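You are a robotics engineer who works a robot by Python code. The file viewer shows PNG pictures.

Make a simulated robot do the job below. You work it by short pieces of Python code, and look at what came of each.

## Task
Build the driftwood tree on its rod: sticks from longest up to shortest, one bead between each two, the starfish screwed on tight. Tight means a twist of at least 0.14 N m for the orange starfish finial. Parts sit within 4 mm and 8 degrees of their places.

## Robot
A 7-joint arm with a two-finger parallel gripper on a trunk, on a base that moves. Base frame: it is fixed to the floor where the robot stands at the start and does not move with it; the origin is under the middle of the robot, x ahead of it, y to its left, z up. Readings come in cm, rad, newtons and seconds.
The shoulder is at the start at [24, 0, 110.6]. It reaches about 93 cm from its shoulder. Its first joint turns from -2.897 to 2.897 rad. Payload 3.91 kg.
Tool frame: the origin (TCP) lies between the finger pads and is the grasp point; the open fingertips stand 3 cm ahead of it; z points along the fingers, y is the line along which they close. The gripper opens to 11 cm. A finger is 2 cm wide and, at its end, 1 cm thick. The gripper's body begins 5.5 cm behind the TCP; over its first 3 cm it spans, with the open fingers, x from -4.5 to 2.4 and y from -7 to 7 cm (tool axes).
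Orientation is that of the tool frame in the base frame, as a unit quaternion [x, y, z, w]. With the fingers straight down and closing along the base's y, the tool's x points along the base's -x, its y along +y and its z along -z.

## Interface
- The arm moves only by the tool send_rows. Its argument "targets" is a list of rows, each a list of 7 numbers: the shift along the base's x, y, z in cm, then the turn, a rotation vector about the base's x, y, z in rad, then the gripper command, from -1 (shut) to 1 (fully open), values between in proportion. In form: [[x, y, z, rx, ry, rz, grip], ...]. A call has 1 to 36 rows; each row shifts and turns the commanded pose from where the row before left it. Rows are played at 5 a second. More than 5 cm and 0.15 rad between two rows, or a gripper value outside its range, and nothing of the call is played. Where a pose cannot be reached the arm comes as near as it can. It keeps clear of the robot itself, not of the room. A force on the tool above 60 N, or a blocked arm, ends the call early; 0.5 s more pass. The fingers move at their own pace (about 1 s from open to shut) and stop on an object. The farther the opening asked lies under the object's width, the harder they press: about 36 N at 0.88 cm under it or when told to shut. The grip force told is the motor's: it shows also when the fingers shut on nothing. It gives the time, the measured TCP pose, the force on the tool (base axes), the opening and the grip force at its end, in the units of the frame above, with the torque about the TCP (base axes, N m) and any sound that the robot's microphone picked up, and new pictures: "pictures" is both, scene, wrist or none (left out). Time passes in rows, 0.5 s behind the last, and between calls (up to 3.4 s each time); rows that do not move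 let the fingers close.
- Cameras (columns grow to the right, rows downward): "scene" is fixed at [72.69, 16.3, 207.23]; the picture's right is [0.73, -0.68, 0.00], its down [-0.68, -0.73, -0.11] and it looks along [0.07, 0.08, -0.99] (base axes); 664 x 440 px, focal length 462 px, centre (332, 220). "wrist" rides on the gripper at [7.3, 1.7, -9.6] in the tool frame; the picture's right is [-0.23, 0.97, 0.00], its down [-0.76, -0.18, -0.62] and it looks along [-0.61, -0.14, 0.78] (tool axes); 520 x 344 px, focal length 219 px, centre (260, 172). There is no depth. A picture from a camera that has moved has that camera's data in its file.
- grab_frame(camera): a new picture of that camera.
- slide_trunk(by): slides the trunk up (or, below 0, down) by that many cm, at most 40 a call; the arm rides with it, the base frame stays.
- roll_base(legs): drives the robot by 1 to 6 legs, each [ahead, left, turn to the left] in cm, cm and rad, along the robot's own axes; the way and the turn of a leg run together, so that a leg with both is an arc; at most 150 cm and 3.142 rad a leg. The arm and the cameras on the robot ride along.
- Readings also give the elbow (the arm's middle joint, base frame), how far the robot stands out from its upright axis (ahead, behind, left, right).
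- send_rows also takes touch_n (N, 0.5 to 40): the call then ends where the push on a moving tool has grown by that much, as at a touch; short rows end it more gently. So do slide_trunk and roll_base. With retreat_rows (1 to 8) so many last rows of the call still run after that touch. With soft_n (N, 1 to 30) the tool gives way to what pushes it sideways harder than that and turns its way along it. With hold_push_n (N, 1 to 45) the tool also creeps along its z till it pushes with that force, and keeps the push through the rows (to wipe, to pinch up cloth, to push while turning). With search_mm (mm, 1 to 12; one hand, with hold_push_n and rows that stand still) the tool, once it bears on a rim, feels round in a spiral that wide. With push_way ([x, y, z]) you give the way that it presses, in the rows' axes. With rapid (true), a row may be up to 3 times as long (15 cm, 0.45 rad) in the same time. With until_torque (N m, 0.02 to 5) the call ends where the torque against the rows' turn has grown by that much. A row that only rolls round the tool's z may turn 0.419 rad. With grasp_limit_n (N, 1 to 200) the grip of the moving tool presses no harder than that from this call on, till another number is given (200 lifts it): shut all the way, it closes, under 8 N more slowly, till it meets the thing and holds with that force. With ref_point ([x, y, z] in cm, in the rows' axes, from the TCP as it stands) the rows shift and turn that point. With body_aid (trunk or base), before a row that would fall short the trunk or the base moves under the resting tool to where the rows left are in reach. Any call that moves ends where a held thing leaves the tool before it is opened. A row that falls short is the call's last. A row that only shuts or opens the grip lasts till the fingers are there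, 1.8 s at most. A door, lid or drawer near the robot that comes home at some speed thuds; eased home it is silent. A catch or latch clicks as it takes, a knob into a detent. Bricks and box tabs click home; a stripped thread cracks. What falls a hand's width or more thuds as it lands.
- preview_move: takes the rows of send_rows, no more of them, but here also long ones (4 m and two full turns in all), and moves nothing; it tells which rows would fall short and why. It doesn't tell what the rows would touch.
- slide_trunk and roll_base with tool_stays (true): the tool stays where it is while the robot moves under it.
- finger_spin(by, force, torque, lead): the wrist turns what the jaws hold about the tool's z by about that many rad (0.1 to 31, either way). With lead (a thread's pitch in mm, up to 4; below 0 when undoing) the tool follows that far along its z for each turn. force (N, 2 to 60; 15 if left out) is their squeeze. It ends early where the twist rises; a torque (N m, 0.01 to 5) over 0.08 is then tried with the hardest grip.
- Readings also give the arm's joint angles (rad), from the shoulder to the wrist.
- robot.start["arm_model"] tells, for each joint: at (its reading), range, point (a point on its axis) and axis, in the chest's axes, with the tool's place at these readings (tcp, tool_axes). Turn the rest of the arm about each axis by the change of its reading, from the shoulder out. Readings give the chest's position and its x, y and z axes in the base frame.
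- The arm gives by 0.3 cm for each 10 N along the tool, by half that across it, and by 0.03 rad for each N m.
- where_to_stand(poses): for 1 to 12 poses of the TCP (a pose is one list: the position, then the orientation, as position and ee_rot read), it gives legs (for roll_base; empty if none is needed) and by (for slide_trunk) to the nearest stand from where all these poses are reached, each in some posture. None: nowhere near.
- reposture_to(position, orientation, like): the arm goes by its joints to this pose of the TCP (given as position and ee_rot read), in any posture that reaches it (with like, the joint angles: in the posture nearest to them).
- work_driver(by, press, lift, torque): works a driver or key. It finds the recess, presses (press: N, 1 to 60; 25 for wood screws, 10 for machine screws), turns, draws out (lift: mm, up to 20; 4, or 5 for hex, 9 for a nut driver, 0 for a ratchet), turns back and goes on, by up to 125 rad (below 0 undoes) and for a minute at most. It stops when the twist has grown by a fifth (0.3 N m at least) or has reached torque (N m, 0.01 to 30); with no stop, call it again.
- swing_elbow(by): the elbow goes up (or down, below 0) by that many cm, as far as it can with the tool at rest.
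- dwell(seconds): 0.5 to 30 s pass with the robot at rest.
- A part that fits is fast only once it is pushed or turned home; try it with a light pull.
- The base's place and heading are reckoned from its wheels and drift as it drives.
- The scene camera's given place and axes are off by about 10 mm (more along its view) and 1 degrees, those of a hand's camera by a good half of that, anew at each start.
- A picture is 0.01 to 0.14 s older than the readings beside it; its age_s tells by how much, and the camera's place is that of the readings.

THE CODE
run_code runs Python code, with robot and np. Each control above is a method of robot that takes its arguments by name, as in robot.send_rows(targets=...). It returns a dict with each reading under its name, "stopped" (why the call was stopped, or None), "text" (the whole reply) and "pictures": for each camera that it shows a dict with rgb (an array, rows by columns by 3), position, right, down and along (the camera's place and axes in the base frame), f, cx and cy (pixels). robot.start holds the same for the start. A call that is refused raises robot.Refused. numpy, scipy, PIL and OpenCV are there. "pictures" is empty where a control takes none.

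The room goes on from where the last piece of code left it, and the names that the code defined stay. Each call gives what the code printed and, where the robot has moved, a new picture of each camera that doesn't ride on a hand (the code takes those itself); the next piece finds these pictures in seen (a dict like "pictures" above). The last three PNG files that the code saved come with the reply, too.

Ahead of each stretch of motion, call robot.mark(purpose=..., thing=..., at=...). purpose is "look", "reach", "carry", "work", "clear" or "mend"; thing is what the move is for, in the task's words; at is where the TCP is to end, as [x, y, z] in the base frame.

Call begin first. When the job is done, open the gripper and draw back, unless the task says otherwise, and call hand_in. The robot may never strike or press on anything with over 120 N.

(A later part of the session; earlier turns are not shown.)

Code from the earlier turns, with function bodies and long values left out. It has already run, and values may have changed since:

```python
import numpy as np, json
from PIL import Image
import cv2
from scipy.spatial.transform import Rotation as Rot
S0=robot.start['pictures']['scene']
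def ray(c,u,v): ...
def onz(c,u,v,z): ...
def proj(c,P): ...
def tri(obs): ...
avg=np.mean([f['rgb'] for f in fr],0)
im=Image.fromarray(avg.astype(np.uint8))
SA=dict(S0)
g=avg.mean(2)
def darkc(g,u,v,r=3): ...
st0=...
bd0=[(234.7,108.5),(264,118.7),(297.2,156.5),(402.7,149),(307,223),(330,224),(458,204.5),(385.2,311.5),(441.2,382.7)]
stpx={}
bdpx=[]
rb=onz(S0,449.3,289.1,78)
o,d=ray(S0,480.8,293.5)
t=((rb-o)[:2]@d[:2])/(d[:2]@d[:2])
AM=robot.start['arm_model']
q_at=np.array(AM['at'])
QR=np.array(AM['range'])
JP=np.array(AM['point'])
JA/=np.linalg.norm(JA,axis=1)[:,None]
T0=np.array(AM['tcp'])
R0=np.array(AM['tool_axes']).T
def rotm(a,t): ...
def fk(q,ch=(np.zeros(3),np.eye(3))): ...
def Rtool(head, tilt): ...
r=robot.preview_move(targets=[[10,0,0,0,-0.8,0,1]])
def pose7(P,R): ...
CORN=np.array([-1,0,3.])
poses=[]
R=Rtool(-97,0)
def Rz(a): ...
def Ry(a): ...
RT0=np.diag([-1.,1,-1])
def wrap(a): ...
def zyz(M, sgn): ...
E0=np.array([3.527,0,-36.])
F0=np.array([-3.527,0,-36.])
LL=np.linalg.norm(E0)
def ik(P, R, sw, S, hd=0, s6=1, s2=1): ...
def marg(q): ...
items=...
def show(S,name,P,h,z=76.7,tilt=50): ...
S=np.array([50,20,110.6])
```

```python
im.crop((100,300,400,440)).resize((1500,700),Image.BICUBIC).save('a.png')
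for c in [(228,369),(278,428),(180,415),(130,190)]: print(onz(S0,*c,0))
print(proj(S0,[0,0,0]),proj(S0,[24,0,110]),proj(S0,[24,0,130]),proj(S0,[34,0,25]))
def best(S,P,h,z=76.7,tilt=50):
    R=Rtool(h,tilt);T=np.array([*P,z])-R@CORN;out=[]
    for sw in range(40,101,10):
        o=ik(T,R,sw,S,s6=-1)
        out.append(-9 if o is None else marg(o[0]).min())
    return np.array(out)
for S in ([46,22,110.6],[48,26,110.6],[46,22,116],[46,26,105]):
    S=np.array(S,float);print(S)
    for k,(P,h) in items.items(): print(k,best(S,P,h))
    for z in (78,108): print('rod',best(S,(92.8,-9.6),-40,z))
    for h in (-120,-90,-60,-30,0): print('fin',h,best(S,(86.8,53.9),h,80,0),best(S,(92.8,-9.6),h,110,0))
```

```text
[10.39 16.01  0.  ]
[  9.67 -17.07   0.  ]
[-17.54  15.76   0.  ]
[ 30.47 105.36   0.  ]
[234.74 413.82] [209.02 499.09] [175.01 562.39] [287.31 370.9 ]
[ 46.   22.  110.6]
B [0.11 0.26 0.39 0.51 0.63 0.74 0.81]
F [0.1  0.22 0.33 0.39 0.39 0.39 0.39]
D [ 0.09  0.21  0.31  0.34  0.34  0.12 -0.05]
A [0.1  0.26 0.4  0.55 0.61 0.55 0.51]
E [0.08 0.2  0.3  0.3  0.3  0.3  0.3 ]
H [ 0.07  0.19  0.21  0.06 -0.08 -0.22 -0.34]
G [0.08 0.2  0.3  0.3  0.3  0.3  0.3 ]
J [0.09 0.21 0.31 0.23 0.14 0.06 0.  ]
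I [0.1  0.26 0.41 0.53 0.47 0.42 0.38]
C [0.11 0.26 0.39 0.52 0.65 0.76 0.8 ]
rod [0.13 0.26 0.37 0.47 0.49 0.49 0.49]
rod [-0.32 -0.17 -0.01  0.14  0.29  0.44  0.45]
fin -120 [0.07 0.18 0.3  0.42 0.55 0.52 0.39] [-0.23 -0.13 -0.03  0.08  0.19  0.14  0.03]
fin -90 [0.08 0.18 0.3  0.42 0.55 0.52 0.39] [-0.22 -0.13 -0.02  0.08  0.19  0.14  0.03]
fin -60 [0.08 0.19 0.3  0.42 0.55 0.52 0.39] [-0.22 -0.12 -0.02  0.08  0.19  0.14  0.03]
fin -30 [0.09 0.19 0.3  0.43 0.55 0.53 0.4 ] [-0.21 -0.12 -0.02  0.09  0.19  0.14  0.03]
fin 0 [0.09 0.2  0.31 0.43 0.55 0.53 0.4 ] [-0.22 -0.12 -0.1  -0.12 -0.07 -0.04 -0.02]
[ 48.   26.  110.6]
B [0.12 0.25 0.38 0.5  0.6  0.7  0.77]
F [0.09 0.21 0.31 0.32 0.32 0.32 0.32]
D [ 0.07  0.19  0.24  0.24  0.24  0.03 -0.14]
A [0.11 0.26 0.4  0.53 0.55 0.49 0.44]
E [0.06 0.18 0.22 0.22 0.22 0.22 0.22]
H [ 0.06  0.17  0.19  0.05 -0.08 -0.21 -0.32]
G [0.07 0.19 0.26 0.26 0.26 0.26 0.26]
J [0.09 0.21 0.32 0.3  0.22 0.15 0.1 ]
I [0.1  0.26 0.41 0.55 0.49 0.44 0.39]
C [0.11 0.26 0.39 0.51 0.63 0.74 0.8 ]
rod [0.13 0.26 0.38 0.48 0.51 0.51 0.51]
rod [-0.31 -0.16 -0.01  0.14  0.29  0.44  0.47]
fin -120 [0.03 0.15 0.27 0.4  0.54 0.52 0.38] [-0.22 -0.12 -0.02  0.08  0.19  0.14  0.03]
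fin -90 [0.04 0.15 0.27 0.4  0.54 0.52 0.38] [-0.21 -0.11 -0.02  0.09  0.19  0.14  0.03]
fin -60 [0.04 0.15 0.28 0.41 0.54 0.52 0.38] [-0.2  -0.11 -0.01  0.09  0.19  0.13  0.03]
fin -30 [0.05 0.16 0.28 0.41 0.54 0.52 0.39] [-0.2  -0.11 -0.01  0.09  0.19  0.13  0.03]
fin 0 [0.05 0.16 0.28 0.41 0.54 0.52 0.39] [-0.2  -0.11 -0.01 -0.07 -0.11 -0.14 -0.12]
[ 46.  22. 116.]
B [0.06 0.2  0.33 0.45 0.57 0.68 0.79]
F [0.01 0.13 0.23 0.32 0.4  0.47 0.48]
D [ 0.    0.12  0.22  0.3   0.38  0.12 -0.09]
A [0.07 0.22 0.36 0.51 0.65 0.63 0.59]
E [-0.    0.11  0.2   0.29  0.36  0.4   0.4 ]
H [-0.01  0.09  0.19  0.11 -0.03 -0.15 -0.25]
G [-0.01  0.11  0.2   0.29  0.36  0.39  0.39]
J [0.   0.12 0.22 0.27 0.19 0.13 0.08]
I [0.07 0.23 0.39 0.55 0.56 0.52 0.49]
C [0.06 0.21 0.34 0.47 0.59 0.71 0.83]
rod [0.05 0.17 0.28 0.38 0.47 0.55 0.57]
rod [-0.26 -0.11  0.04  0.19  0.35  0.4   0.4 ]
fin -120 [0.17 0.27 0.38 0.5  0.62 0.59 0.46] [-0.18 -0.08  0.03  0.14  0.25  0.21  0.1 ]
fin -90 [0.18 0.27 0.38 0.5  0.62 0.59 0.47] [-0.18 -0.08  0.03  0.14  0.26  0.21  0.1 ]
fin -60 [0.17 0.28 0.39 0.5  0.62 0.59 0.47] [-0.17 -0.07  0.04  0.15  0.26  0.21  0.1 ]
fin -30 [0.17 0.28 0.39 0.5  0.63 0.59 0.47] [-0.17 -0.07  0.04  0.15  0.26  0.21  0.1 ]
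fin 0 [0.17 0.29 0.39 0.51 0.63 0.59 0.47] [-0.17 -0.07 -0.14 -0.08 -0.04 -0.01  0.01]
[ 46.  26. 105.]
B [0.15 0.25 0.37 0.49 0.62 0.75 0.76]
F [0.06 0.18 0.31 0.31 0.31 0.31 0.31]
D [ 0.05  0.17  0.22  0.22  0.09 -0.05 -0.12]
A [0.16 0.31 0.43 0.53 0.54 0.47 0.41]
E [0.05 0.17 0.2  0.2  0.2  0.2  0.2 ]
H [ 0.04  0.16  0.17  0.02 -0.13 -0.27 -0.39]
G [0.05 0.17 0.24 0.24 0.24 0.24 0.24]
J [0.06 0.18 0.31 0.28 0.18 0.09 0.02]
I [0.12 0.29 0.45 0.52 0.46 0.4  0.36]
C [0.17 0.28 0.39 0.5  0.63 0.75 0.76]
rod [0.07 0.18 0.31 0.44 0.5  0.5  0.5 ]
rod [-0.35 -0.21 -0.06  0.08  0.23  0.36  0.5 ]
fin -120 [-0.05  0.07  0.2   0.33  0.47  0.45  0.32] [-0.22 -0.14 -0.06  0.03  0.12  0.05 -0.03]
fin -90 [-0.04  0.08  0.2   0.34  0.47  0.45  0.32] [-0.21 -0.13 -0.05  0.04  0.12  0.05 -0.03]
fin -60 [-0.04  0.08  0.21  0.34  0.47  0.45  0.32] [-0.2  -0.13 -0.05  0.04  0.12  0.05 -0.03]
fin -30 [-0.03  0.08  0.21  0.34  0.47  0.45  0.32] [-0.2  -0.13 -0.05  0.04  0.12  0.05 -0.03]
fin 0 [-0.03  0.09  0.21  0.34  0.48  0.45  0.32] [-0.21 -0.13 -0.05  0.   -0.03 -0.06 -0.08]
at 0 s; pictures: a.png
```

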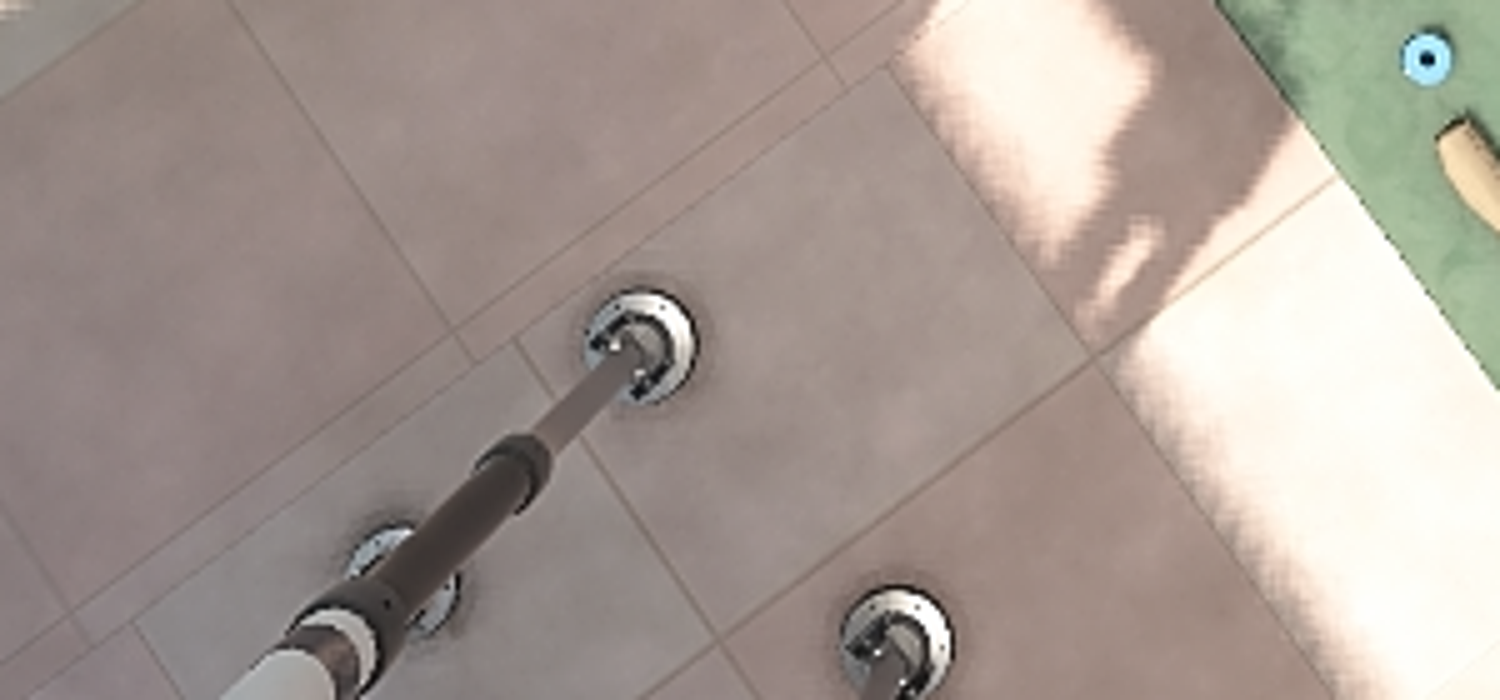

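```python
LOG=[]
def brief(r):
    print('t',r.get('clock'),'pos',r.get('position'),'F',r.get('contact_force'),'T',r.get('ft_torque'),'open',r.get('opening'),'gf',r.get('gripper_force'),'stop',r.get('stopped'))
    print('   q',r.get('joint angles'),'elb',r.get('elbow'),'chest',r.get('chest position'))
robot.mark(purpose='reach',thing='longest stick',at=[65.6,-14.9,115.8])
r=robot.roll_base(legs=[[22,22,0]]);print(r['text'])
r=robot.slide_trunk(by=4);print(r['text'])
last=r
w=robot.grab_frame(camera='wrist')['pictures']['wrist'];W1=w
Image.fromarray(w['rgb']).resize((1560,1032),Image.BICUBIC).save('c.png')
S1=robot.grab_frame(camera='scene')['pictures']['scene']
Image.fromarray(S1['rgb']).crop((280,290,520,440)).resize((1440,900),Image.BICUBIC).save('a.png')
```

```text
clock: 2.6
position: [64.67, -14.97, 111.85]
ee_rot: [-0.001, 1.0, 0.001, -0.001]
contact_force: [-0.6, 0.3, 0.4]
ft_torque: [-0.03, 0.03, -0.02]
opening: 11.02
gripper_force: 0.1
joint angles: [2.016, 1.679, -1.052, 1.92, 1.874, -2.011, 0.002]
elbow: [32.49, -11.78, 116.18]
trunk travel left (down, up): [-62.1, 6.2]
robot x, y, heading: [20.83, 21.57, 0.004]
stands out: [48.1, 34.0, 34.0, 43.8]
chest position: [34.8, 21.7, 110.66]
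chest axes: [[1.0, 0.004, -0.0003], [-0.004, 1.0, -0.0001], [0.0003, 0.0001, 1.0]]
clock: 3.6
position: [64.73, -14.98, 115.95]
ee_rot: [-0.001, 1.0, 0.001, -0.001]
contact_force: [-0.2, -0.1, 0.1]
ft_torque: [-0.02, -0.01, 0.0]
opening: 11.02
gripper_force: 0.0
joint angles: [2.016, 1.682, -1.049, 1.916, 1.878, -2.012, 0.002]
elbow: [32.61, -11.86, 120.19]
trunk travel left (down, up): [-66.1, 2.2]
robot x, y, heading: [20.86, 21.6, 0.004]
stands out: [48.1, 34.0, 34.0, 43.8]
chest position: [35.03, 21.6, 114.28]
chest axes: [[1.0, 0.004, -0.0001], [-0.004, 1.0, 0.0001], [0.0001, -0.0001, 1.0]]
at 4 s; pictures: scene, c.png, a.png
```

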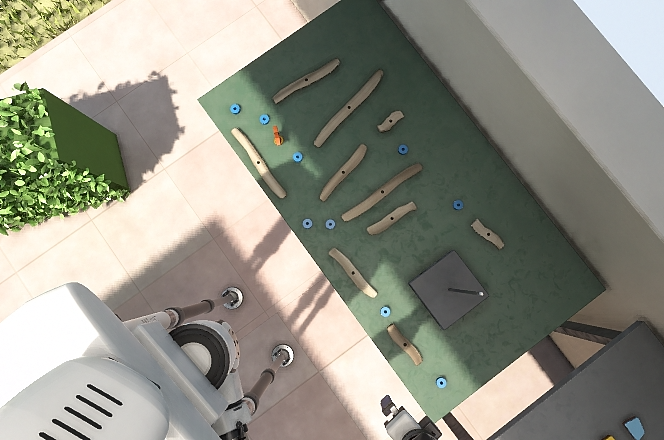

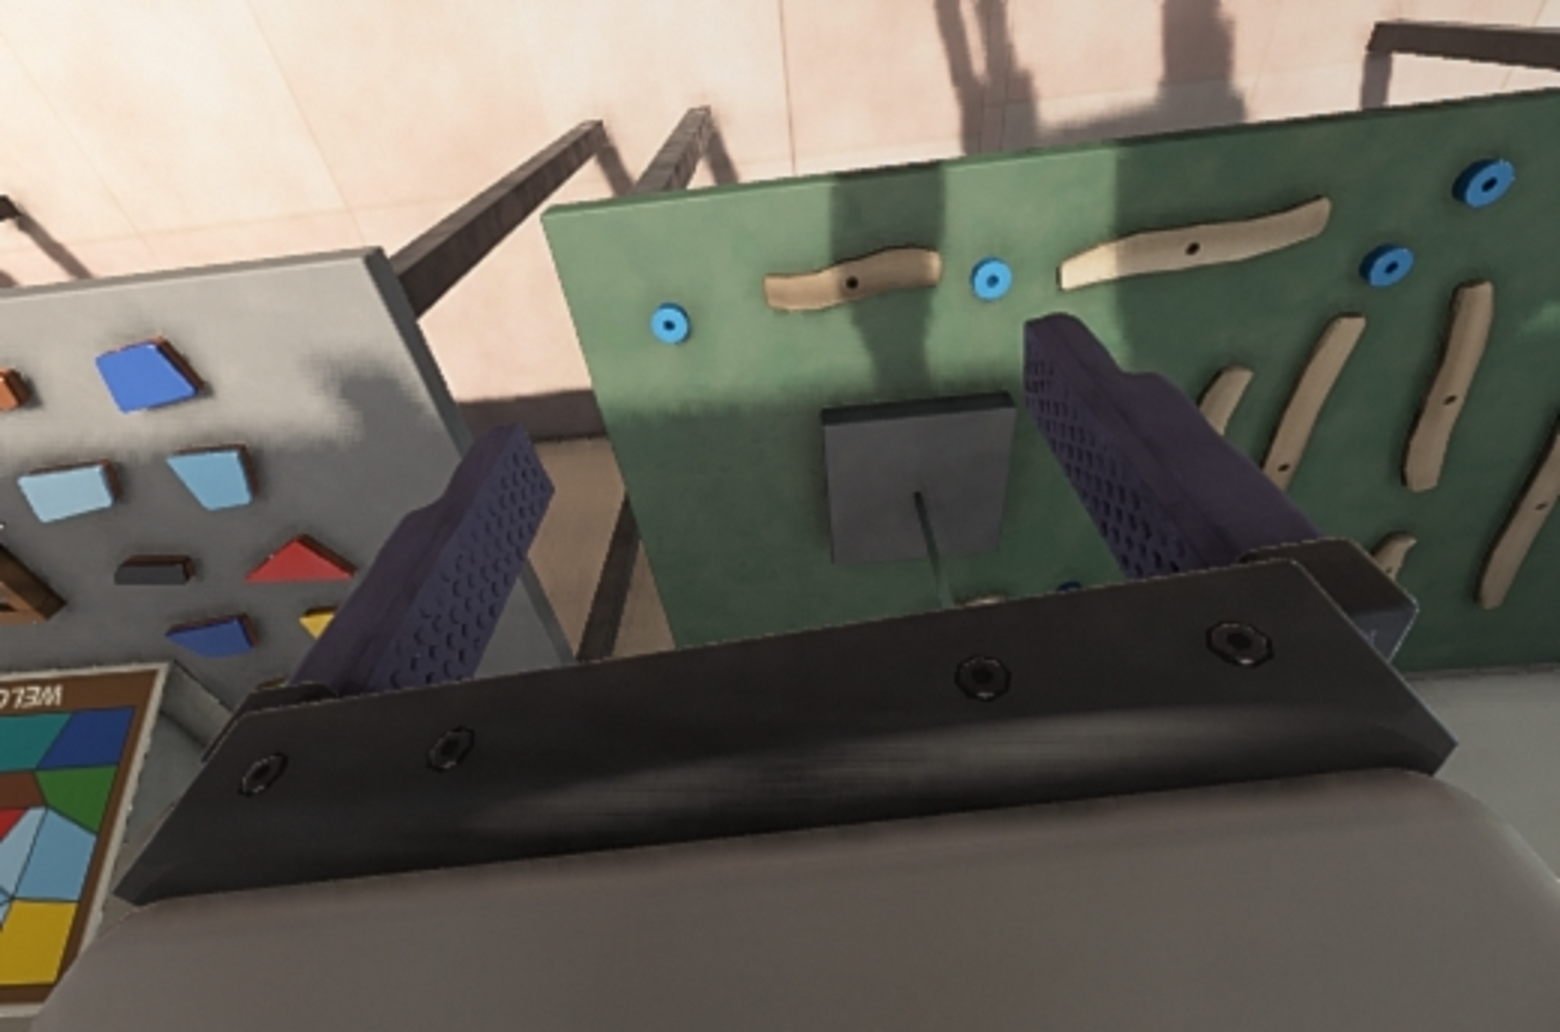

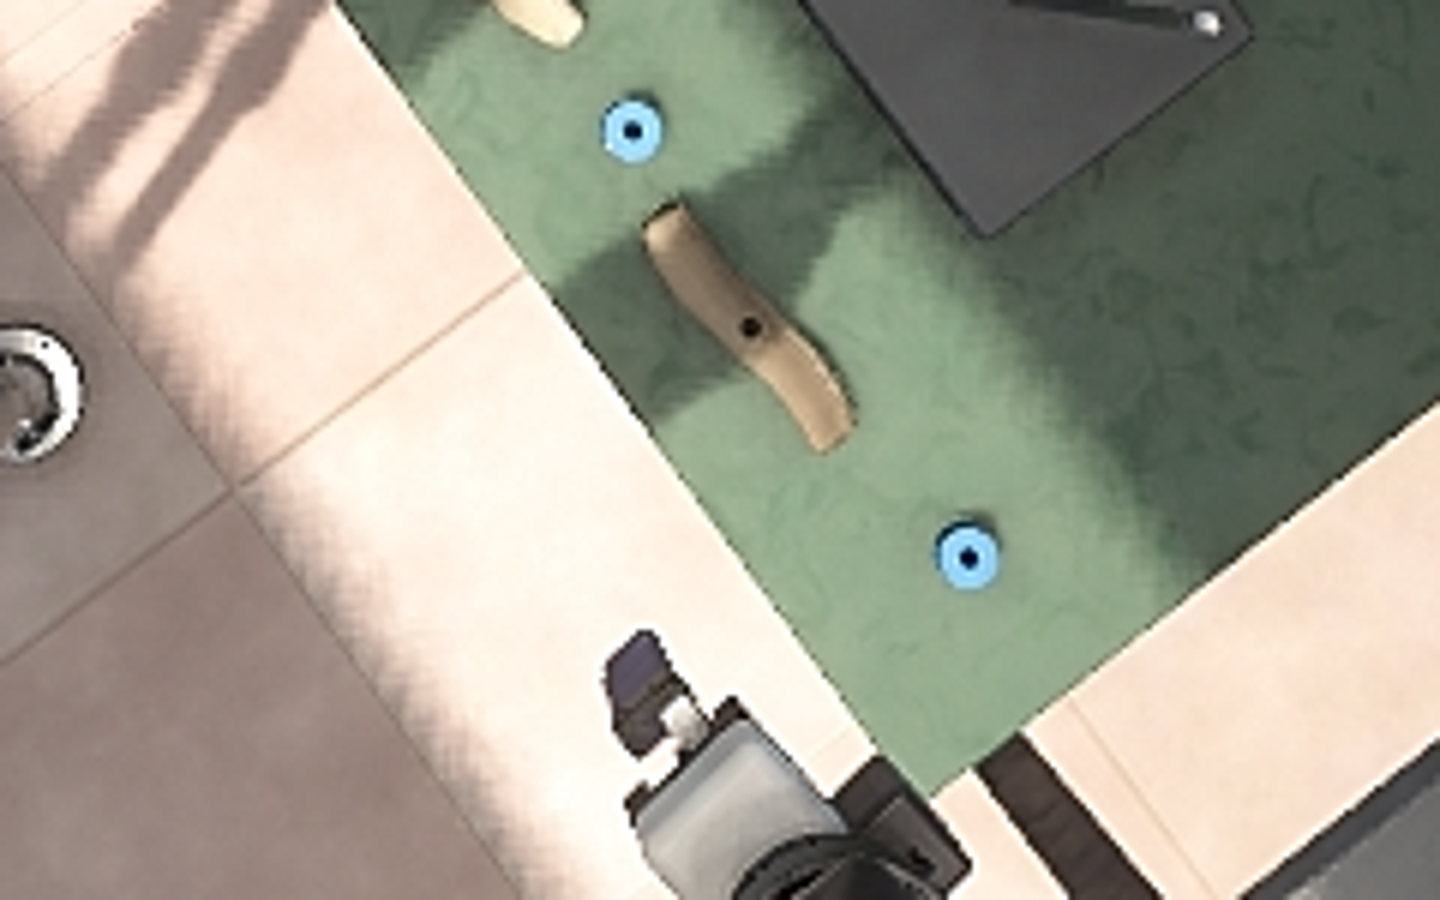

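```python
from scipy.interpolate import CubicSpline, PchipInterpolator
def curpose(r=None):
    r=r or last
    return np.array(r['position'],float),Rot.from_quat(r['ee_rot']).as_matrix()
def shoulder(r=None):
    r=r or last
    return np.array(r['chest position'])+np.array(r['chest axes']).T@[10,0,0]
def headtilt(R):
    y=R[:,1];h=np.degrees(np.arctan2(-y[0],y[1]))+180   # y of the tool is to the right of heading
    f=np.array([np.cos(np.radians(h)),np.sin(np.radians(h)),0])
    return (h+180)%360-180,np.degrees(np.arctan2(R[:,2]@f,-R[2,2]))
print(headtilt(Rtool(20,50)),headtilt(curpose()[1]))
def g_of(op): return float(np.clip(op/11*2-1,-1,1))
def bez(C,t):
    C=[np.array(c,float) for c in C]
    while len(C)>1: C=[a*(1-t)+b*t for a,b in zip(C[:-1],C[1:])]
    return C[0]
def timeit(fn,vmax=4.2,wmax=0.135,acc=1.6,N=400,vend=0.0):
    # fn(t)->(P,R,g); even rows with easing at both ends
    ts=np.linspace(0,1,N);ps=[fn(t) for t in ts]
    ds=np.array([max(np.linalg.norm(b[0]-a[0])/vmax,Rot.from_matrix(b[1]@a[1].T).magnitude()/wmax,1e-9) for a,b in zip(ps[:-1],ps[1:])])
    s=np.r_[0,np.cumsum(ds)];L=s[-1];a=acc/vmax
    if L>1/a: T=L+1/a;ta=1/a
    else: ta=np.sqrt(L/a);T=2*ta
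    n=max(1,int(np.ceil(T)));out=[]
    for i in range(1,n+1):
        t=T*i/n
        x=0.5*a*t*t if t<ta else (L-0.5*a*(T-t)**2 if t>T-ta else 0.5*a*ta*ta+a*ta*(t-ta))
        out.append(fn(float(np.interp(x,s,ts))))
    return out
def torows(path,P0,R0):
    rows=[];P,R=P0,R0
    for p,Rn,g in path:
        rows.append([*map(float,p-P),*map(float,Rot.from_matrix(Rn@R.T).as_rotvec()),float(g)]);P,R=p,Rn
    return rows
def sstep(t,a=0,b=1):
    x=np.clip((t-a)/(b-a),0,1);return x*x*(3-2*x)
def lin(t,a=0,b=1): return np.clip((t-a)/(b-a),0,1)
def simpath(path,sw=78,every=1):
    S=shoulder()
    for p,R,g in path[::every]:
        o=ik(p,R,sw,S,s6=-1)
        print(p.round(1),np.round(headtilt(R)),None if o is None else (o[0].round(2),o[1].round(0),marg(o[0]).min().round(2)))
P0,Rc=curpose()
for h0 in (180,-180):
    Pe=np.array([97,43,96.])
    fn=lambda t:(bez([P0,[76,12,114],[86,36,106],Pe],t),Rtool(h0+(7-h0)*t,50*sstep(t,0.25,1)),1-1.0*sstep(t,0.5,1))
    path=timeit(fn);print(h0,len(path));simpath(path,every=2)
    print(robot.preview_move(targets=torows(path,P0,Rc))['text'])
```

```text
(np.float64(20.0), np.float64(50.00000000000001)) (np.float64(-179.88552307038674), np.float64(0.11447715902398946))
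180 27
[ 65.  -14.3 115.9] [179.   0.] (array([ 2.15,  2.  , -1.25,  1.93,  2.09, -1.69, -0.09]), array([ 30.,  -7., 130.]), np.float64(0.16))
[ 67.2  -9.2 115.4] [167.   0.] (array([ 2.1 ,  2.  , -1.2 ,  2.04,  2.12, -1.68,  0.27]), array([ 31.,  -8., 130.]), np.float64(0.17))
[ 70.   -2.3 114.6] [152.   0.] (array([ 1.99,  1.98, -1.16,  2.15,  2.14, -1.66,  0.76]), array([ 35.,  -9., 130.]), np.float64(0.18))
[ 72.9   4.3 113.5] [137.   0.] (array([ 1.81,  1.97, -1.14,  2.22,  2.14, -1.64,  1.26]), array([ 40., -11., 130.]), np.float64(0.2))
[ 75.7  10.5 112.1] [122.   2.] (array([ 1.61,  1.96, -1.18,  2.24,  2.14, -1.61,  1.73]), array([ 47., -11., 129.]), np.float64(0.21))
[ 78.3  16.2 110.6] [108.   6.] (array([ 1.43,  1.94, -1.24,  2.21,  2.16, -1.54,  2.1 ]), array([ 53., -11., 128.]), np.float64(0.22))
[ 80.9  21.3 109.1] [94. 13.] (array([ 1.31,  1.92, -1.31,  2.19,  2.15, -1.41,  2.41]), array([ 57., -10., 128.]), np.float64(0.24))
[ 83.3  25.9 107.4] [81. 20.] (array([ 1.23,  1.9 , -1.37,  2.19,  2.1 , -1.23,  2.69]), array([ 59.,  -9., 126.]), np.float64(0.27))
[ 85.7  30.  105.6] [68. 27.] (array([ 1.17,  1.87, -1.43,  2.22,  1.95, -1.03,  3.  ]), array([ 62.,  -9., 125.]), np.float64(-0.0))
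[ 88.1  33.7 103.7] [54. 35.] (array([ 1.09,  1.83, -1.5 ,  2.27,  1.65, -0.87, -2.85]), array([ 64.,  -8., 124.]), np.float64(0.15))
[ 90.6  37.  101.6] [41. 42.] (array([ 0.97,  1.79, -1.59,  2.29,  1.21, -0.85, -2.31]), array([ 68.,  -5., 122.]), np.float64(0.27))
[93.3 40.  99.3] [27. 47.] (array([ 0.8 ,  1.75, -1.68,  2.27,  0.84, -1.01, -1.84]), array([ 72.,  -1., 120.]), np.float64(0.29))
[95.9 42.3 97. ] [13. 50.] (array([ 0.61,  1.71, -1.76,  2.17,  0.68, -1.24, -1.55]), array([ 76.,   4., 118.]), np.float64(0.39))
[97. 43. 96.] [ 7. 50.] (array([ 0.54,  1.69, -1.78,  2.11,  0.66, -1.32, -1.47]), array([ 78.,   6., 118.]), np.float64(0.45))
would fall short: row 19, 20, 21, 22, 23, 24, 25, 26 (row 19: joint 2, 7 at its end (1 is at the shoulder); short by 2.4 cm and 0.14 rad; another posture of the arm reaches the last pose; with body_aid the robot looks for a place from which the rows are in reach)
-180 29
[ 65.  -14.4 115.9] [-179.    0.] (array([ 2.15,  2.  , -1.25,  1.93,  2.09, -1.69, -0.14]), array([ 30.,  -7., 130.]), np.float64(0.16))
[ 66.9  -9.7 115.5] [-168.    0.] (array([ 2.11,  2.  , -1.21,  2.03,  2.12, -1.68, -0.19]), array([ 31.,  -8., 130.]), np.float64(0.17))
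[ 69.6  -3.4 114.7] [-153.    0.] (array([ 2.01,  1.99, -1.16,  2.14,  2.14, -1.66, -0.23]), array([ 34.,  -9., 130.]), np.float64(0.18))
[ 72.2   2.7 113.7] [-138.    0.] (array([ 1.86,  1.97, -1.14,  2.21,  2.14, -1.64, -0.28]), array([ 39., -10., 130.]), np.float64(0.19))
[ 74.8   8.6 112.6] [-123.    1.] (array([ 1.67,  1.96, -1.16,  2.24,  2.12, -1.64, -0.32]), array([ 45., -11., 129.]), np.float64(0.2))
[ 77.3  14.  111.2] [-108.    4.] (array([ 1.43,  1.95, -1.2 ,  2.24,  2.07, -1.67, -0.36]), array([ 53., -11., 129.]), np.float64(0.22))
[ 79.7  19.  109.8] [-94.  10.] (array([ 1.19,  1.93, -1.26,  2.22,  1.97, -1.74, -0.42]), array([ 60.,  -8., 128.]), np.float64(0.23))
[ 82.   23.4 108.3] [-81.  16.] (array([ 0.97,  1.91, -1.33,  2.19,  1.85, -1.8 , -0.5 ]), array([ 67.,  -4., 127.]), np.float64(0.2))
[ 84.2  27.5 106.7] [-67.  23.] (array([ 0.79,  1.88, -1.41,  2.16,  1.7 , -1.86, -0.6 ]), array([ 72.,  -0., 126.]), np.float64(0.15))
[ 86.5  31.2 105. ] [-54.  30.] (array([ 0.64,  1.85, -1.48,  2.15,  1.51, -1.89, -0.74]), array([ 75.,   4., 125.]), np.float64(0.12))
[ 88.8  34.6 103.2] [-41.  37.] (array([ 0.54,  1.82, -1.55,  2.14,  1.3 , -1.88, -0.89]), array([ 77.,   7., 123.]), np.float64(0.13))
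[ 91.1  37.6 101.2] [-27.  43.] (array([ 0.49,  1.78, -1.63,  2.15,  1.08, -1.8 , -1.05]), array([ 78.,   8., 122.]), np.float64(0.21))
[93.6 40.3 99.1] [-13.  47.] (array([ 0.49,  1.74, -1.7 ,  2.15,  0.86, -1.65, -1.22]), array([ 78.,   8., 120.]), np.float64(0.36))
[96.  42.3 96.9] [ 1. 50.] (array([ 0.52,  1.7 , -1.76,  2.13,  0.7 , -1.42, -1.39]), array([ 78.,   7., 118.]), np.float64(0.43))
[97. 43. 96.] [ 7. 50.] (array([ 0.54,  1.69, -1.78,  2.11,  0.66, -1.32, -1.47]), array([ 78.,   6., 118.]), np.float64(0.45))
every row is in reach
at 4 s; pictures: scene
```

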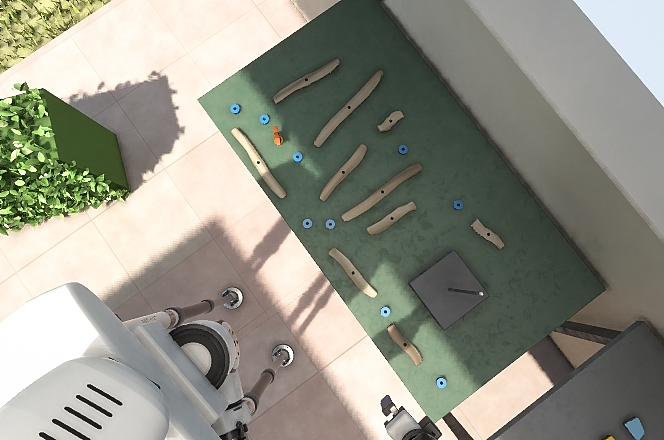

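```python
VIEWS=[]
def snap(tag,n=3):
    ws=[robot.grab_frame(camera='wrist')['pictures']['wrist'] for i in range(n)]
    w=dict(ws[-1]);w['rgb']=np.mean([x['rgb'] for x in ws],0).round().astype(np.uint8)
    w['tag']=tag;w['P'],w['R']=curpose();w['open']=last['opening'];VIEWS.append(w);return w
def save(w,name='c.png',k=2,box=None):
    im=Image.fromarray(w['rgb'])
    if box: im=im.crop(box)
    im.resize((im.width*k,im.height*k),Image.BICUBIC).save(name)
def send(rows,quiet=False,**kw):
    global last
    r=robot.send_rows(targets=rows,**kw);last=r;LOG.append(r['text'])
    if not quiet: brief(r)
    return r
W1=snap('w1')
P0,Rc=curpose()
robot.mark(purpose='reach',thing='longest stick',at=[106.5,47,79.5])
fn=lambda t:(bez([P0,[76,12,114],[86,36,106],Pe],t),Rtool(-180+187*t,50*sstep(t,0.25,1)),1-1.0*sstep(t,0.5,1))
pa=timeit(lambda t:fn(0.55*t))
r=send(torows(pa,P0,Rc));print('want',pa[-1][0],headtilt(pa[-1][1]),headtilt(curpose()[1]))
W2=snap('w2');save(W2,'a.png')
pb=timeit(lambda t:fn(0.55+0.45*t))
r=send(torows(pb,pa[-1][0],pa[-1][1]));print('want',pb[-1][0],headtilt(pb[-1][1]),headtilt(curpose()[1]))
W3=snap('w3');save(W3,'b.png')
S2=robot.grab_frame(camera='scene')['pictures']['scene'];save(S2,'c.png',6,(260,40,460,220))
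```

```text
t 7.6 pos [82.49, 24.56, 108.05] F [-0.2, -0.7, 0.1] T [-0.03, 0.0, -0.02] open 11.02 gf 0.1 stop None
   q [0.944, 1.984, -1.389, 2.183, 1.854, -1.74, -0.541] elb [67.0, -2.78, 129.23] chest [34.89, 21.71, 114.55]
want [ 82.55  24.5  107.92] (np.float64(-77.14999999999998), np.float64(17.600000000000005)) (np.float64(-77.16434449725352), np.float64(17.617674360213556))
t 11.1 pos [96.91, 43.01, 95.95] F [0.0, -0.2, -0.4] T [0.02, -0.01, -0.02] open 5.51 gf 0.0 stop None
   q [0.503, 1.847, -1.892, 2.114, 0.707, -1.203, -1.335] elb [77.25, 8.18, 123.35] chest [35.04, 21.81, 114.69]
want [97. 43. 96.] (np.float64(7.0), np.float64(50.0)) (np.float64(7.3903186684212585), np.float64(49.88548650376117))
at 11 s; pictures: scene, a.png, b.png, c.png
```

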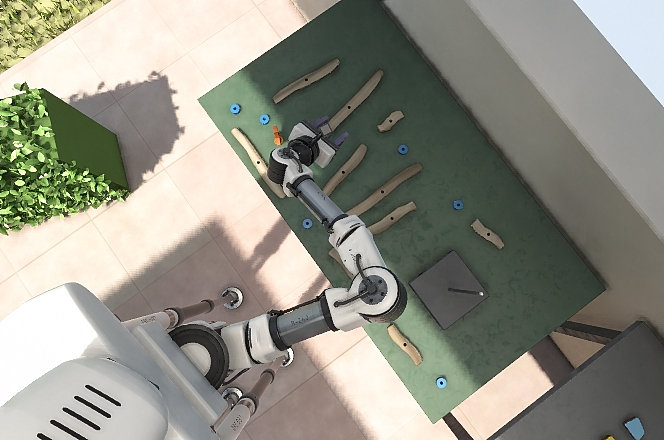

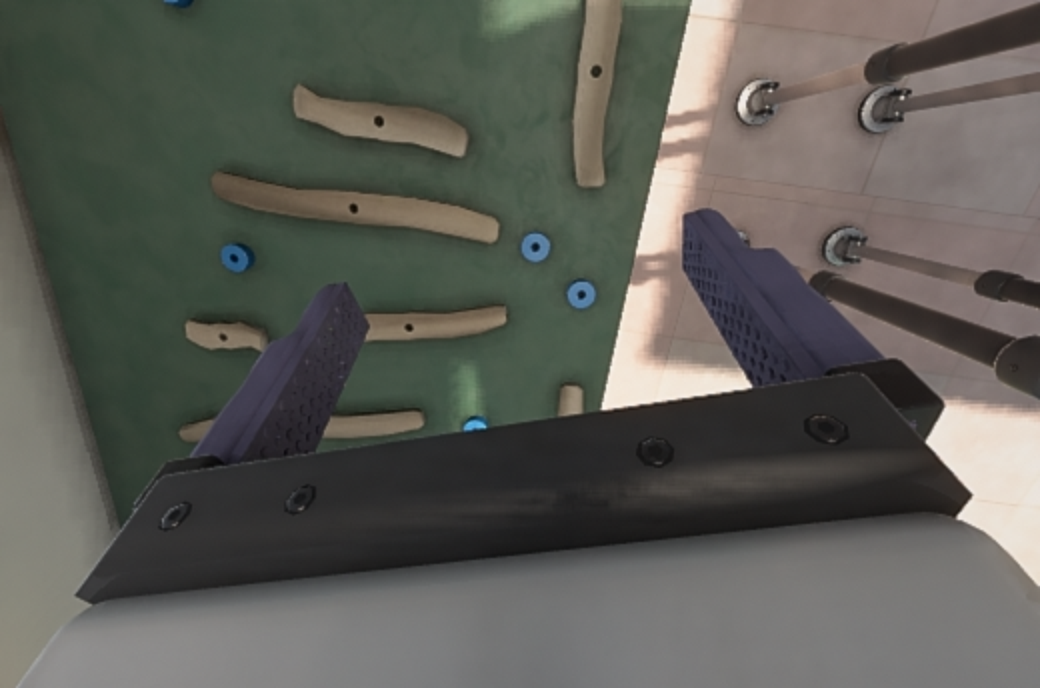

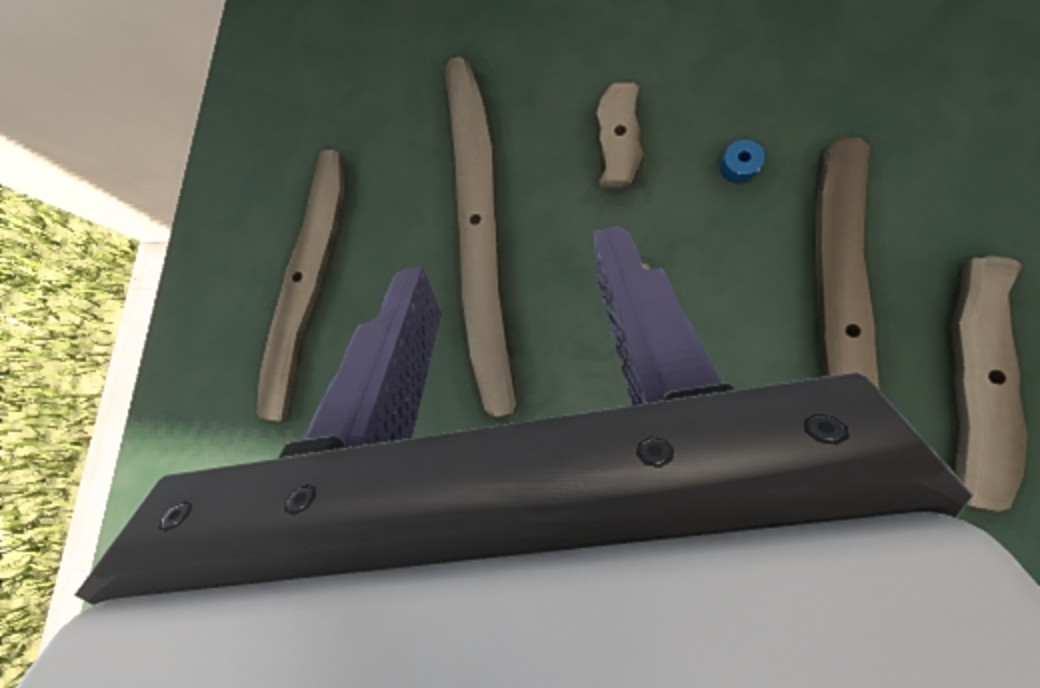

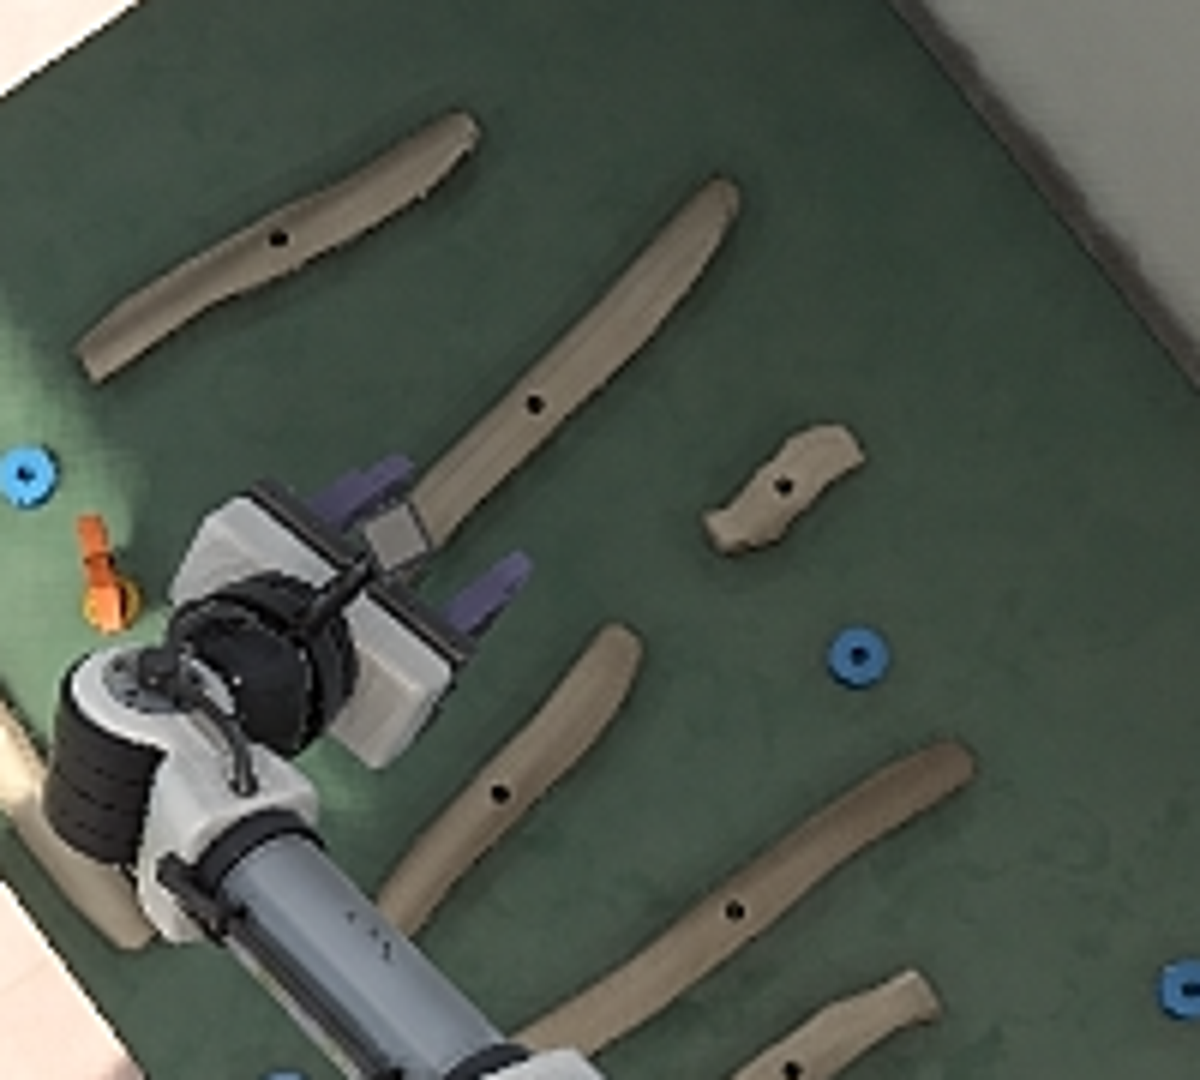

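```python
from scipy.optimize import least_squares
from scipy import ndimage as ndi
LM={k:onz(S0,*v,77.6) for k,v in stpx.items()}
for i,v in enumerate(bdpx): LM['b%d'%i]=onz(S0,*v,77.6)
SOBS={k:v for k,v in stpx.items()};SOBS.update({'b%d'%i:v for i,v in enumerate(bdpx)})
def holec(w,u,v,rad,dbg=False):
    # centre of the dark hole near (u,v); rad: its radius in px
    img=w['rgb'].astype(float).mean(2);k=6;r=int(np.ceil(rad*1.6+3))
    u0,v0=int(round(u)),int(round(v))
    if u0-r<0 or v0-r<0 or u0+r>=img.shape[1] or v0+r>=img.shape[0]: return None
    sub=cv2.resize(img[v0-r:v0+r+1,u0-r:u0+r+1],None,fx=k,fy=k,interpolation=cv2.INTER_CUBIC)
    n=sub.shape[0];yy,xx=(np.mgrid[:n,:n]+0.5)/k-0.5-r
    cu,cv_=u-u0,v-v0
    for it in range(3):
        d=np.hypot(xx-cu,yy-cv_)
        lo=np.percentile(sub[d<rad+0.5],15);hi=np.median(sub[(d>rad+0.8)&(d<rad*1.3+2)])
        m=(sub<lo+(hi-lo)*0.6)&(d<rad*1.3+2)
        lab,nn=ndi.label(m)
        if nn==0: return None
        sc=[((lab==i)&(d<rad+0.5)).sum() for i in range(1,nn+1)];mm=ndi.binary_fill_holes(lab==1+int(np.argmax(sc)))
        cu,cv_=xx[mm].mean(),yy[mm].mean()
    return np.array([u0+cu,v0+cv_]),np.sqrt(mm.sum()/np.pi)/k,hi-lo
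man={'w1':dict(b8=(669.5,324),J=(852,283),b7=(992.5,280),H=(1192.5,248),b4=(1489,184),b5=(1391,266),E=(1451,399),F=(1284,467),B=(1540,506)),
'w2':dict(G=(379,121),F=(354,208),H=(596,71),b5=(535.5,247),b4=(581.5,294.5),b3=(234,258),C=(223,337),E=(409,328)),
'w3':dict(A=(297,276.5),B=(475,219),C=(620,130.5),b3=(744.5,156.5),F=(852.5,331),G=(997,377))}
OBS=[]
for w,k in ((W1,3),(W2,2),(W3,2)):
    for n,(u,v) in man[w['tag']].items():
        u,v=(u+.5)/k-.5,(v+.5)/k-.5;dep=(LM[n]-w['position'])@w['along']
        h=holec(w,u,v,0.42*w['f']/dep);print(w['tag'],n,np.round([u,v],1),h[0],'dia',round(2*h[1]*dep/w['f'],2),(proj(w,LM[n])-h[0]).round(1))
        OBS.append((w,n,h[0] if n[0]!='b' else (h[0]+[u,v])/2))
def camM(c): return np.c_[c['right'],c['down'],c['along']]
def adj(c,x,tool=False):
    M=camM(c);U,_,Vt=np.linalg.svd(M);M=U@Vt
    M2=M@Rot.from_rotvec(x[3:6]).as_matrix();d=dict(c)
    d['position']=np.array(c['position'])+M@x[:3];d['right'],d['down'],d['along']=M2.T
    d['cx']=c['cx']-0.5;d['cy']=c['cy']-0.5
    if len(x)>6: d['f']=c['f']*(1+x[6])
    return d
def bundle(verbose=True,extra=None):
    global XW,XS,LM
    names=list(LM)
    def res(x):
        xw,xs=x[:7],x[7:14];L=dict(zip(names,x[14:].reshape(-1,3)));out=[]
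        cs=adj(S0,xs);cache={}
        for n,uv in SOBS.items(): out+=list((proj(cs,L[n])-uv)/0.25)
        for w,n,uv in OBS:
            if id(w) not in cache: cache[id(w)]=adj(w,xw)
            out+=list((proj(cache[id(w)],L[n])-uv)/0.5)
        out+=list(xw[:3]/0.4)+list(xw[3:6]/0.008)+[xw[6]/0.003]+list(xs[:3]/1.0)+list(xs[3:6]/0.015)+[xs[6]/0.003]
        zb=[L[n][2] for n in names if n[0]=='b'];zs=[L[n][2] for n in names if n.isupper()]
        out+=list((np.array(zb)-np.mean(zb))/0.03)+list((np.array(zs)-np.mean(zs))/0.15)
        if extra: out+=list(extra(xw,L))
        return np.array(out)
    x0=np.r_[np.zeros(14),np.concatenate([LM[n] for n in names])]
    s=least_squares(res,x0,loss='soft_l1',f_scale=2)
    XW,XS=s.x[:7],s.x[7:14];LM=dict(zip(names,s.x[14:].reshape(-1,3)))
    sd=np.sqrt(np.diag(np.linalg.inv(s.jac.T@s.jac)))
    if verbose:
        print('XW',XW[:3],np.degrees(XW[3:6]),XW[6],'sd',sd[:3],np.degrees(sd[3:6]));print('XS',XS[:3],np.degrees(XS[3:6]),XS[6]);print('rms',np.sqrt(np.mean(s.fun**2)))
        for i,n in enumerate(names): print(n,LM[n],sd[14+3*i:17+3*i])
        for w,n,uv in OBS: print(w['tag'],n,(proj(adj(w,XW),LM[n])-uv).round(1),end='; ')
bundle()
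```

```text
w1 b8 [222.8 107.7] [222.56 108.01] dia 0.81 [-2.1 -4.6]
w1 J [283.7  94. ] [283.64  93.99] dia 0.86 [-0.8 -5.2]
w1 b7 [330.5  93. ] [330.38  93.21] dia 0.88 [ 0.7 -5.2]
w1 H [397.2  82.3] [397.14  82.38] dia 0.85 [ 2.1 -5.7]
w1 b4 [496.  61.] [495.98  61.03] dia 0.85 [ 5.9 -6.4]
w1 b5 [463.3  88.3] [463.34  88.78] dia 0.83 [ 4.3 -5.1]
w1 E [483.3 132.7] [482.75 132.89] dia 0.83 [ 4.1 -3.5]
w1 F [427.7 155.3] [427.43 155.45] dia 0.77 [ 2.8 -2.7]
w1 B [513.  168.3] [513.35 168.31] dia 0.81 [ 4.8 -2.1]
w2 G [189.2  60.2] [189.05  60.13] dia 0.91 [11.1 -4.7]
w2 F [176.8 103.8] [176.37 103.77] dia 0.85 [10.1 -3.7]
w2 H [297.8  35.2] [297.74  35.22] dia 0.96 [13.  -5.3]
w2 b5 [267.5 123.2] [267.24 123.14] dia 0.84 [11.  -3.2]
w2 b4 [290.5 147. ] [290.31 146.97] dia 0.84 [11.  -2.4]
w2 b3 [116.8 128.8] [116.58 128.69] dia 0.83 [ 9.  -3.3]
w2 C [111.2 168.2] [111.14 168.16] dia 0.83 [ 8.8 -2.9]
w2 E [204.2 163.8] [204.01 163.3 ] dia 0.84 [ 9.4 -2.9]
w3 A [148.2 138. ] [147.99 138.03] dia 0.8 [11.9 10.2]
w3 B [237.2 109.2] [237.18 109.28] dia 0.82 [13.5 10.4]
w3 C [309.8  65. ] [309.68  64.75] dia 0.83 [15.3  9.7]
w3 b3 [372.  78.] [371.8   77.87] dia 0.83 [18.7  9.6]
w3 F [426.  165.2] [426.09 164.96] dia 0.88 [21.5 13.8]
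w3 G [498.2 188.2] [498.22 188.14] dia 0.91 [27.4 16.2]
XW [ 0.1   0.14 -0.24] [-0.27  0.59 -0.34] -0.0006647242502436122 sd [0.15 0.19 0.28] [0.23 0.12 0.07]
XS [ 0.1  -0.24 -0.85] [ 0.71  0.05 -0.64] -0.0009445230217438675
rms 0.23817520939051065
A [106.4   63.85  77.22] [0.21 0.26 0.38]
B [109.99  49.02  77.2 ] [0.24 0.18 0.41]
C [116.16  37.72  77.22] [0.27 0.13 0.39]
D [79.38 54.57 77.21] [0.12 0.19 0.4 ]
E [95.54 35.81 77.22] [0.17 0.11 0.4 ]
F [99.94 24.02 77.22] [0.18 0.07 0.37]
G [96.7  16.56 77.17] [0.16 0.08 0.35]
H [77.97 12.71 77.23] [0.12 0.06 0.39]
I [113.82  -5.28  77.21] [0.27 0.14 0.4 ]
J [ 75.28 -11.42  77.2 ] [0.14 0.13 0.39]
b0 [84.97 71.46 77.03] [0.14 0.28 0.38]
b1 [89.22 63.25 77.03] [0.16 0.24 0.38]
b2 [88.85 48.21 77.03] [0.15 0.16 0.38]
b3 [113.05  29.13  77.03] [0.25 0.09 0.38]
b4 [77.9  31.82 77.03] [0.11 0.08 0.38]
b5 [82.58 27.25 77.03] [0.12 0.07 0.38]
b6 [113.48   6.53  77.03] [0.27 0.11 0.38]
b7 [77.34 -1.27 77.03] [0.13 0.1  0.38]
b8 [ 75.5  -25.64  77.03] [0.15 0.18 0.38]
w1 b8 [ 0. -0.]; w1 J [ 0.1 -0. ]; w1 b7 [-0.  -0.1]; w1 H [-0.  -0.1]; w1 b4 [ 0.1 -0.1]; w1 b5 [-0.1  0.1]; w1 E [-0.   0.1]; w1 F [0. 0.]; w1 B [0.  0.1]; w2 G [ 0.1 -0. ]; w2 F [0.  0.1]; w2 H [-0.1 -0. ]; w2 b5 [-0. -0.]; w2 b4 [-0.1  0. ]; w2 b3 [-0.1  0.1]; w2 C [-0.   0.1]; w2 E [ 0.  -0.1]; w3 A [0.1 0. ]; w3 B [0.1 0.1]; w3 C [-0.   0.1]; w3 b3 [-0. -0.]; w3 F [-0.  -0.1]; w3 G [ 0.1 -0. ];
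at 11 s; pictures: none, as the robot has not moved
```

```python
from PIL import ImageDraw
def overlay(w,box,k,name,polys=(),pts=(),gain=1.0):
    c=adj(w,XW) if w['rgb'].shape[1]==520 else adj(w,XS)
    im=Image.fromarray(np.clip(w['rgb']*float(gain),0,255).astype(np.uint8)).crop(box);im=im.resize((im.width*k,im.height*k),Image.BICUBIC);d=ImageDraw.Draw(im)
    f=lambda P:tuple((proj(c,P)+0.5-box[:2])*k)
    for pl in polys: d.line([f(P) for P in pl],fill=(255,255,0),width=1)
    for P in pts:
        x,y=f(P);d.line([x-6,y,x+6,y],fill=(255,0,0));d.line([x,y-6,x,y+6],fill=(255,0,0))
    im.save(name)
# exact nominal mount from the views
for w in VIEWS: print(w['R'].T@(w['position']-w['P']),(w['R'].T@camM(w)).round(4).tolist())
def pads(w):
    o=w['open']/2
    return [[w['P']+w['R']@np.array(p) for p in [(1,s*o,-3),(1,s*o,3),(-1,s*o,3),(-1,s*o,-3)]] for s in (1,-1)]+[[w['P']+w['R']@np.array(p) for p in [(1,s*o,3),(1,s*(o+1),3),(1,s*(o+1),0)]] for s in (1,-1)]
overlay(W3,(150,100,370,230),7,'a.png',pads(W3),gain=1.6)
overlay(W2,(110,90,430,230),5,'b.png',pads(W2),gain=1.6)
```

```text
[ 7.24  1.63 -9.44] [[-0.2246, -0.7611, -0.6085], [0.9745, -0.1745, -0.1414], [0.0014, -0.6247, 0.7808]]
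[ 7.14  1.72 -9.52] [[-0.2269, -0.7619, -0.6067], [0.9739, -0.1777, -0.1411], [-0.0002, -0.6229, 0.7823]]
[ 7.17  1.71 -9.56] [[-0.2265, -0.7624, -0.6061], [0.9741, -0.178, -0.1403], [-0.0009, -0.6221, 0.7829]]
at 11 s; pictures: a.png, b.png
```

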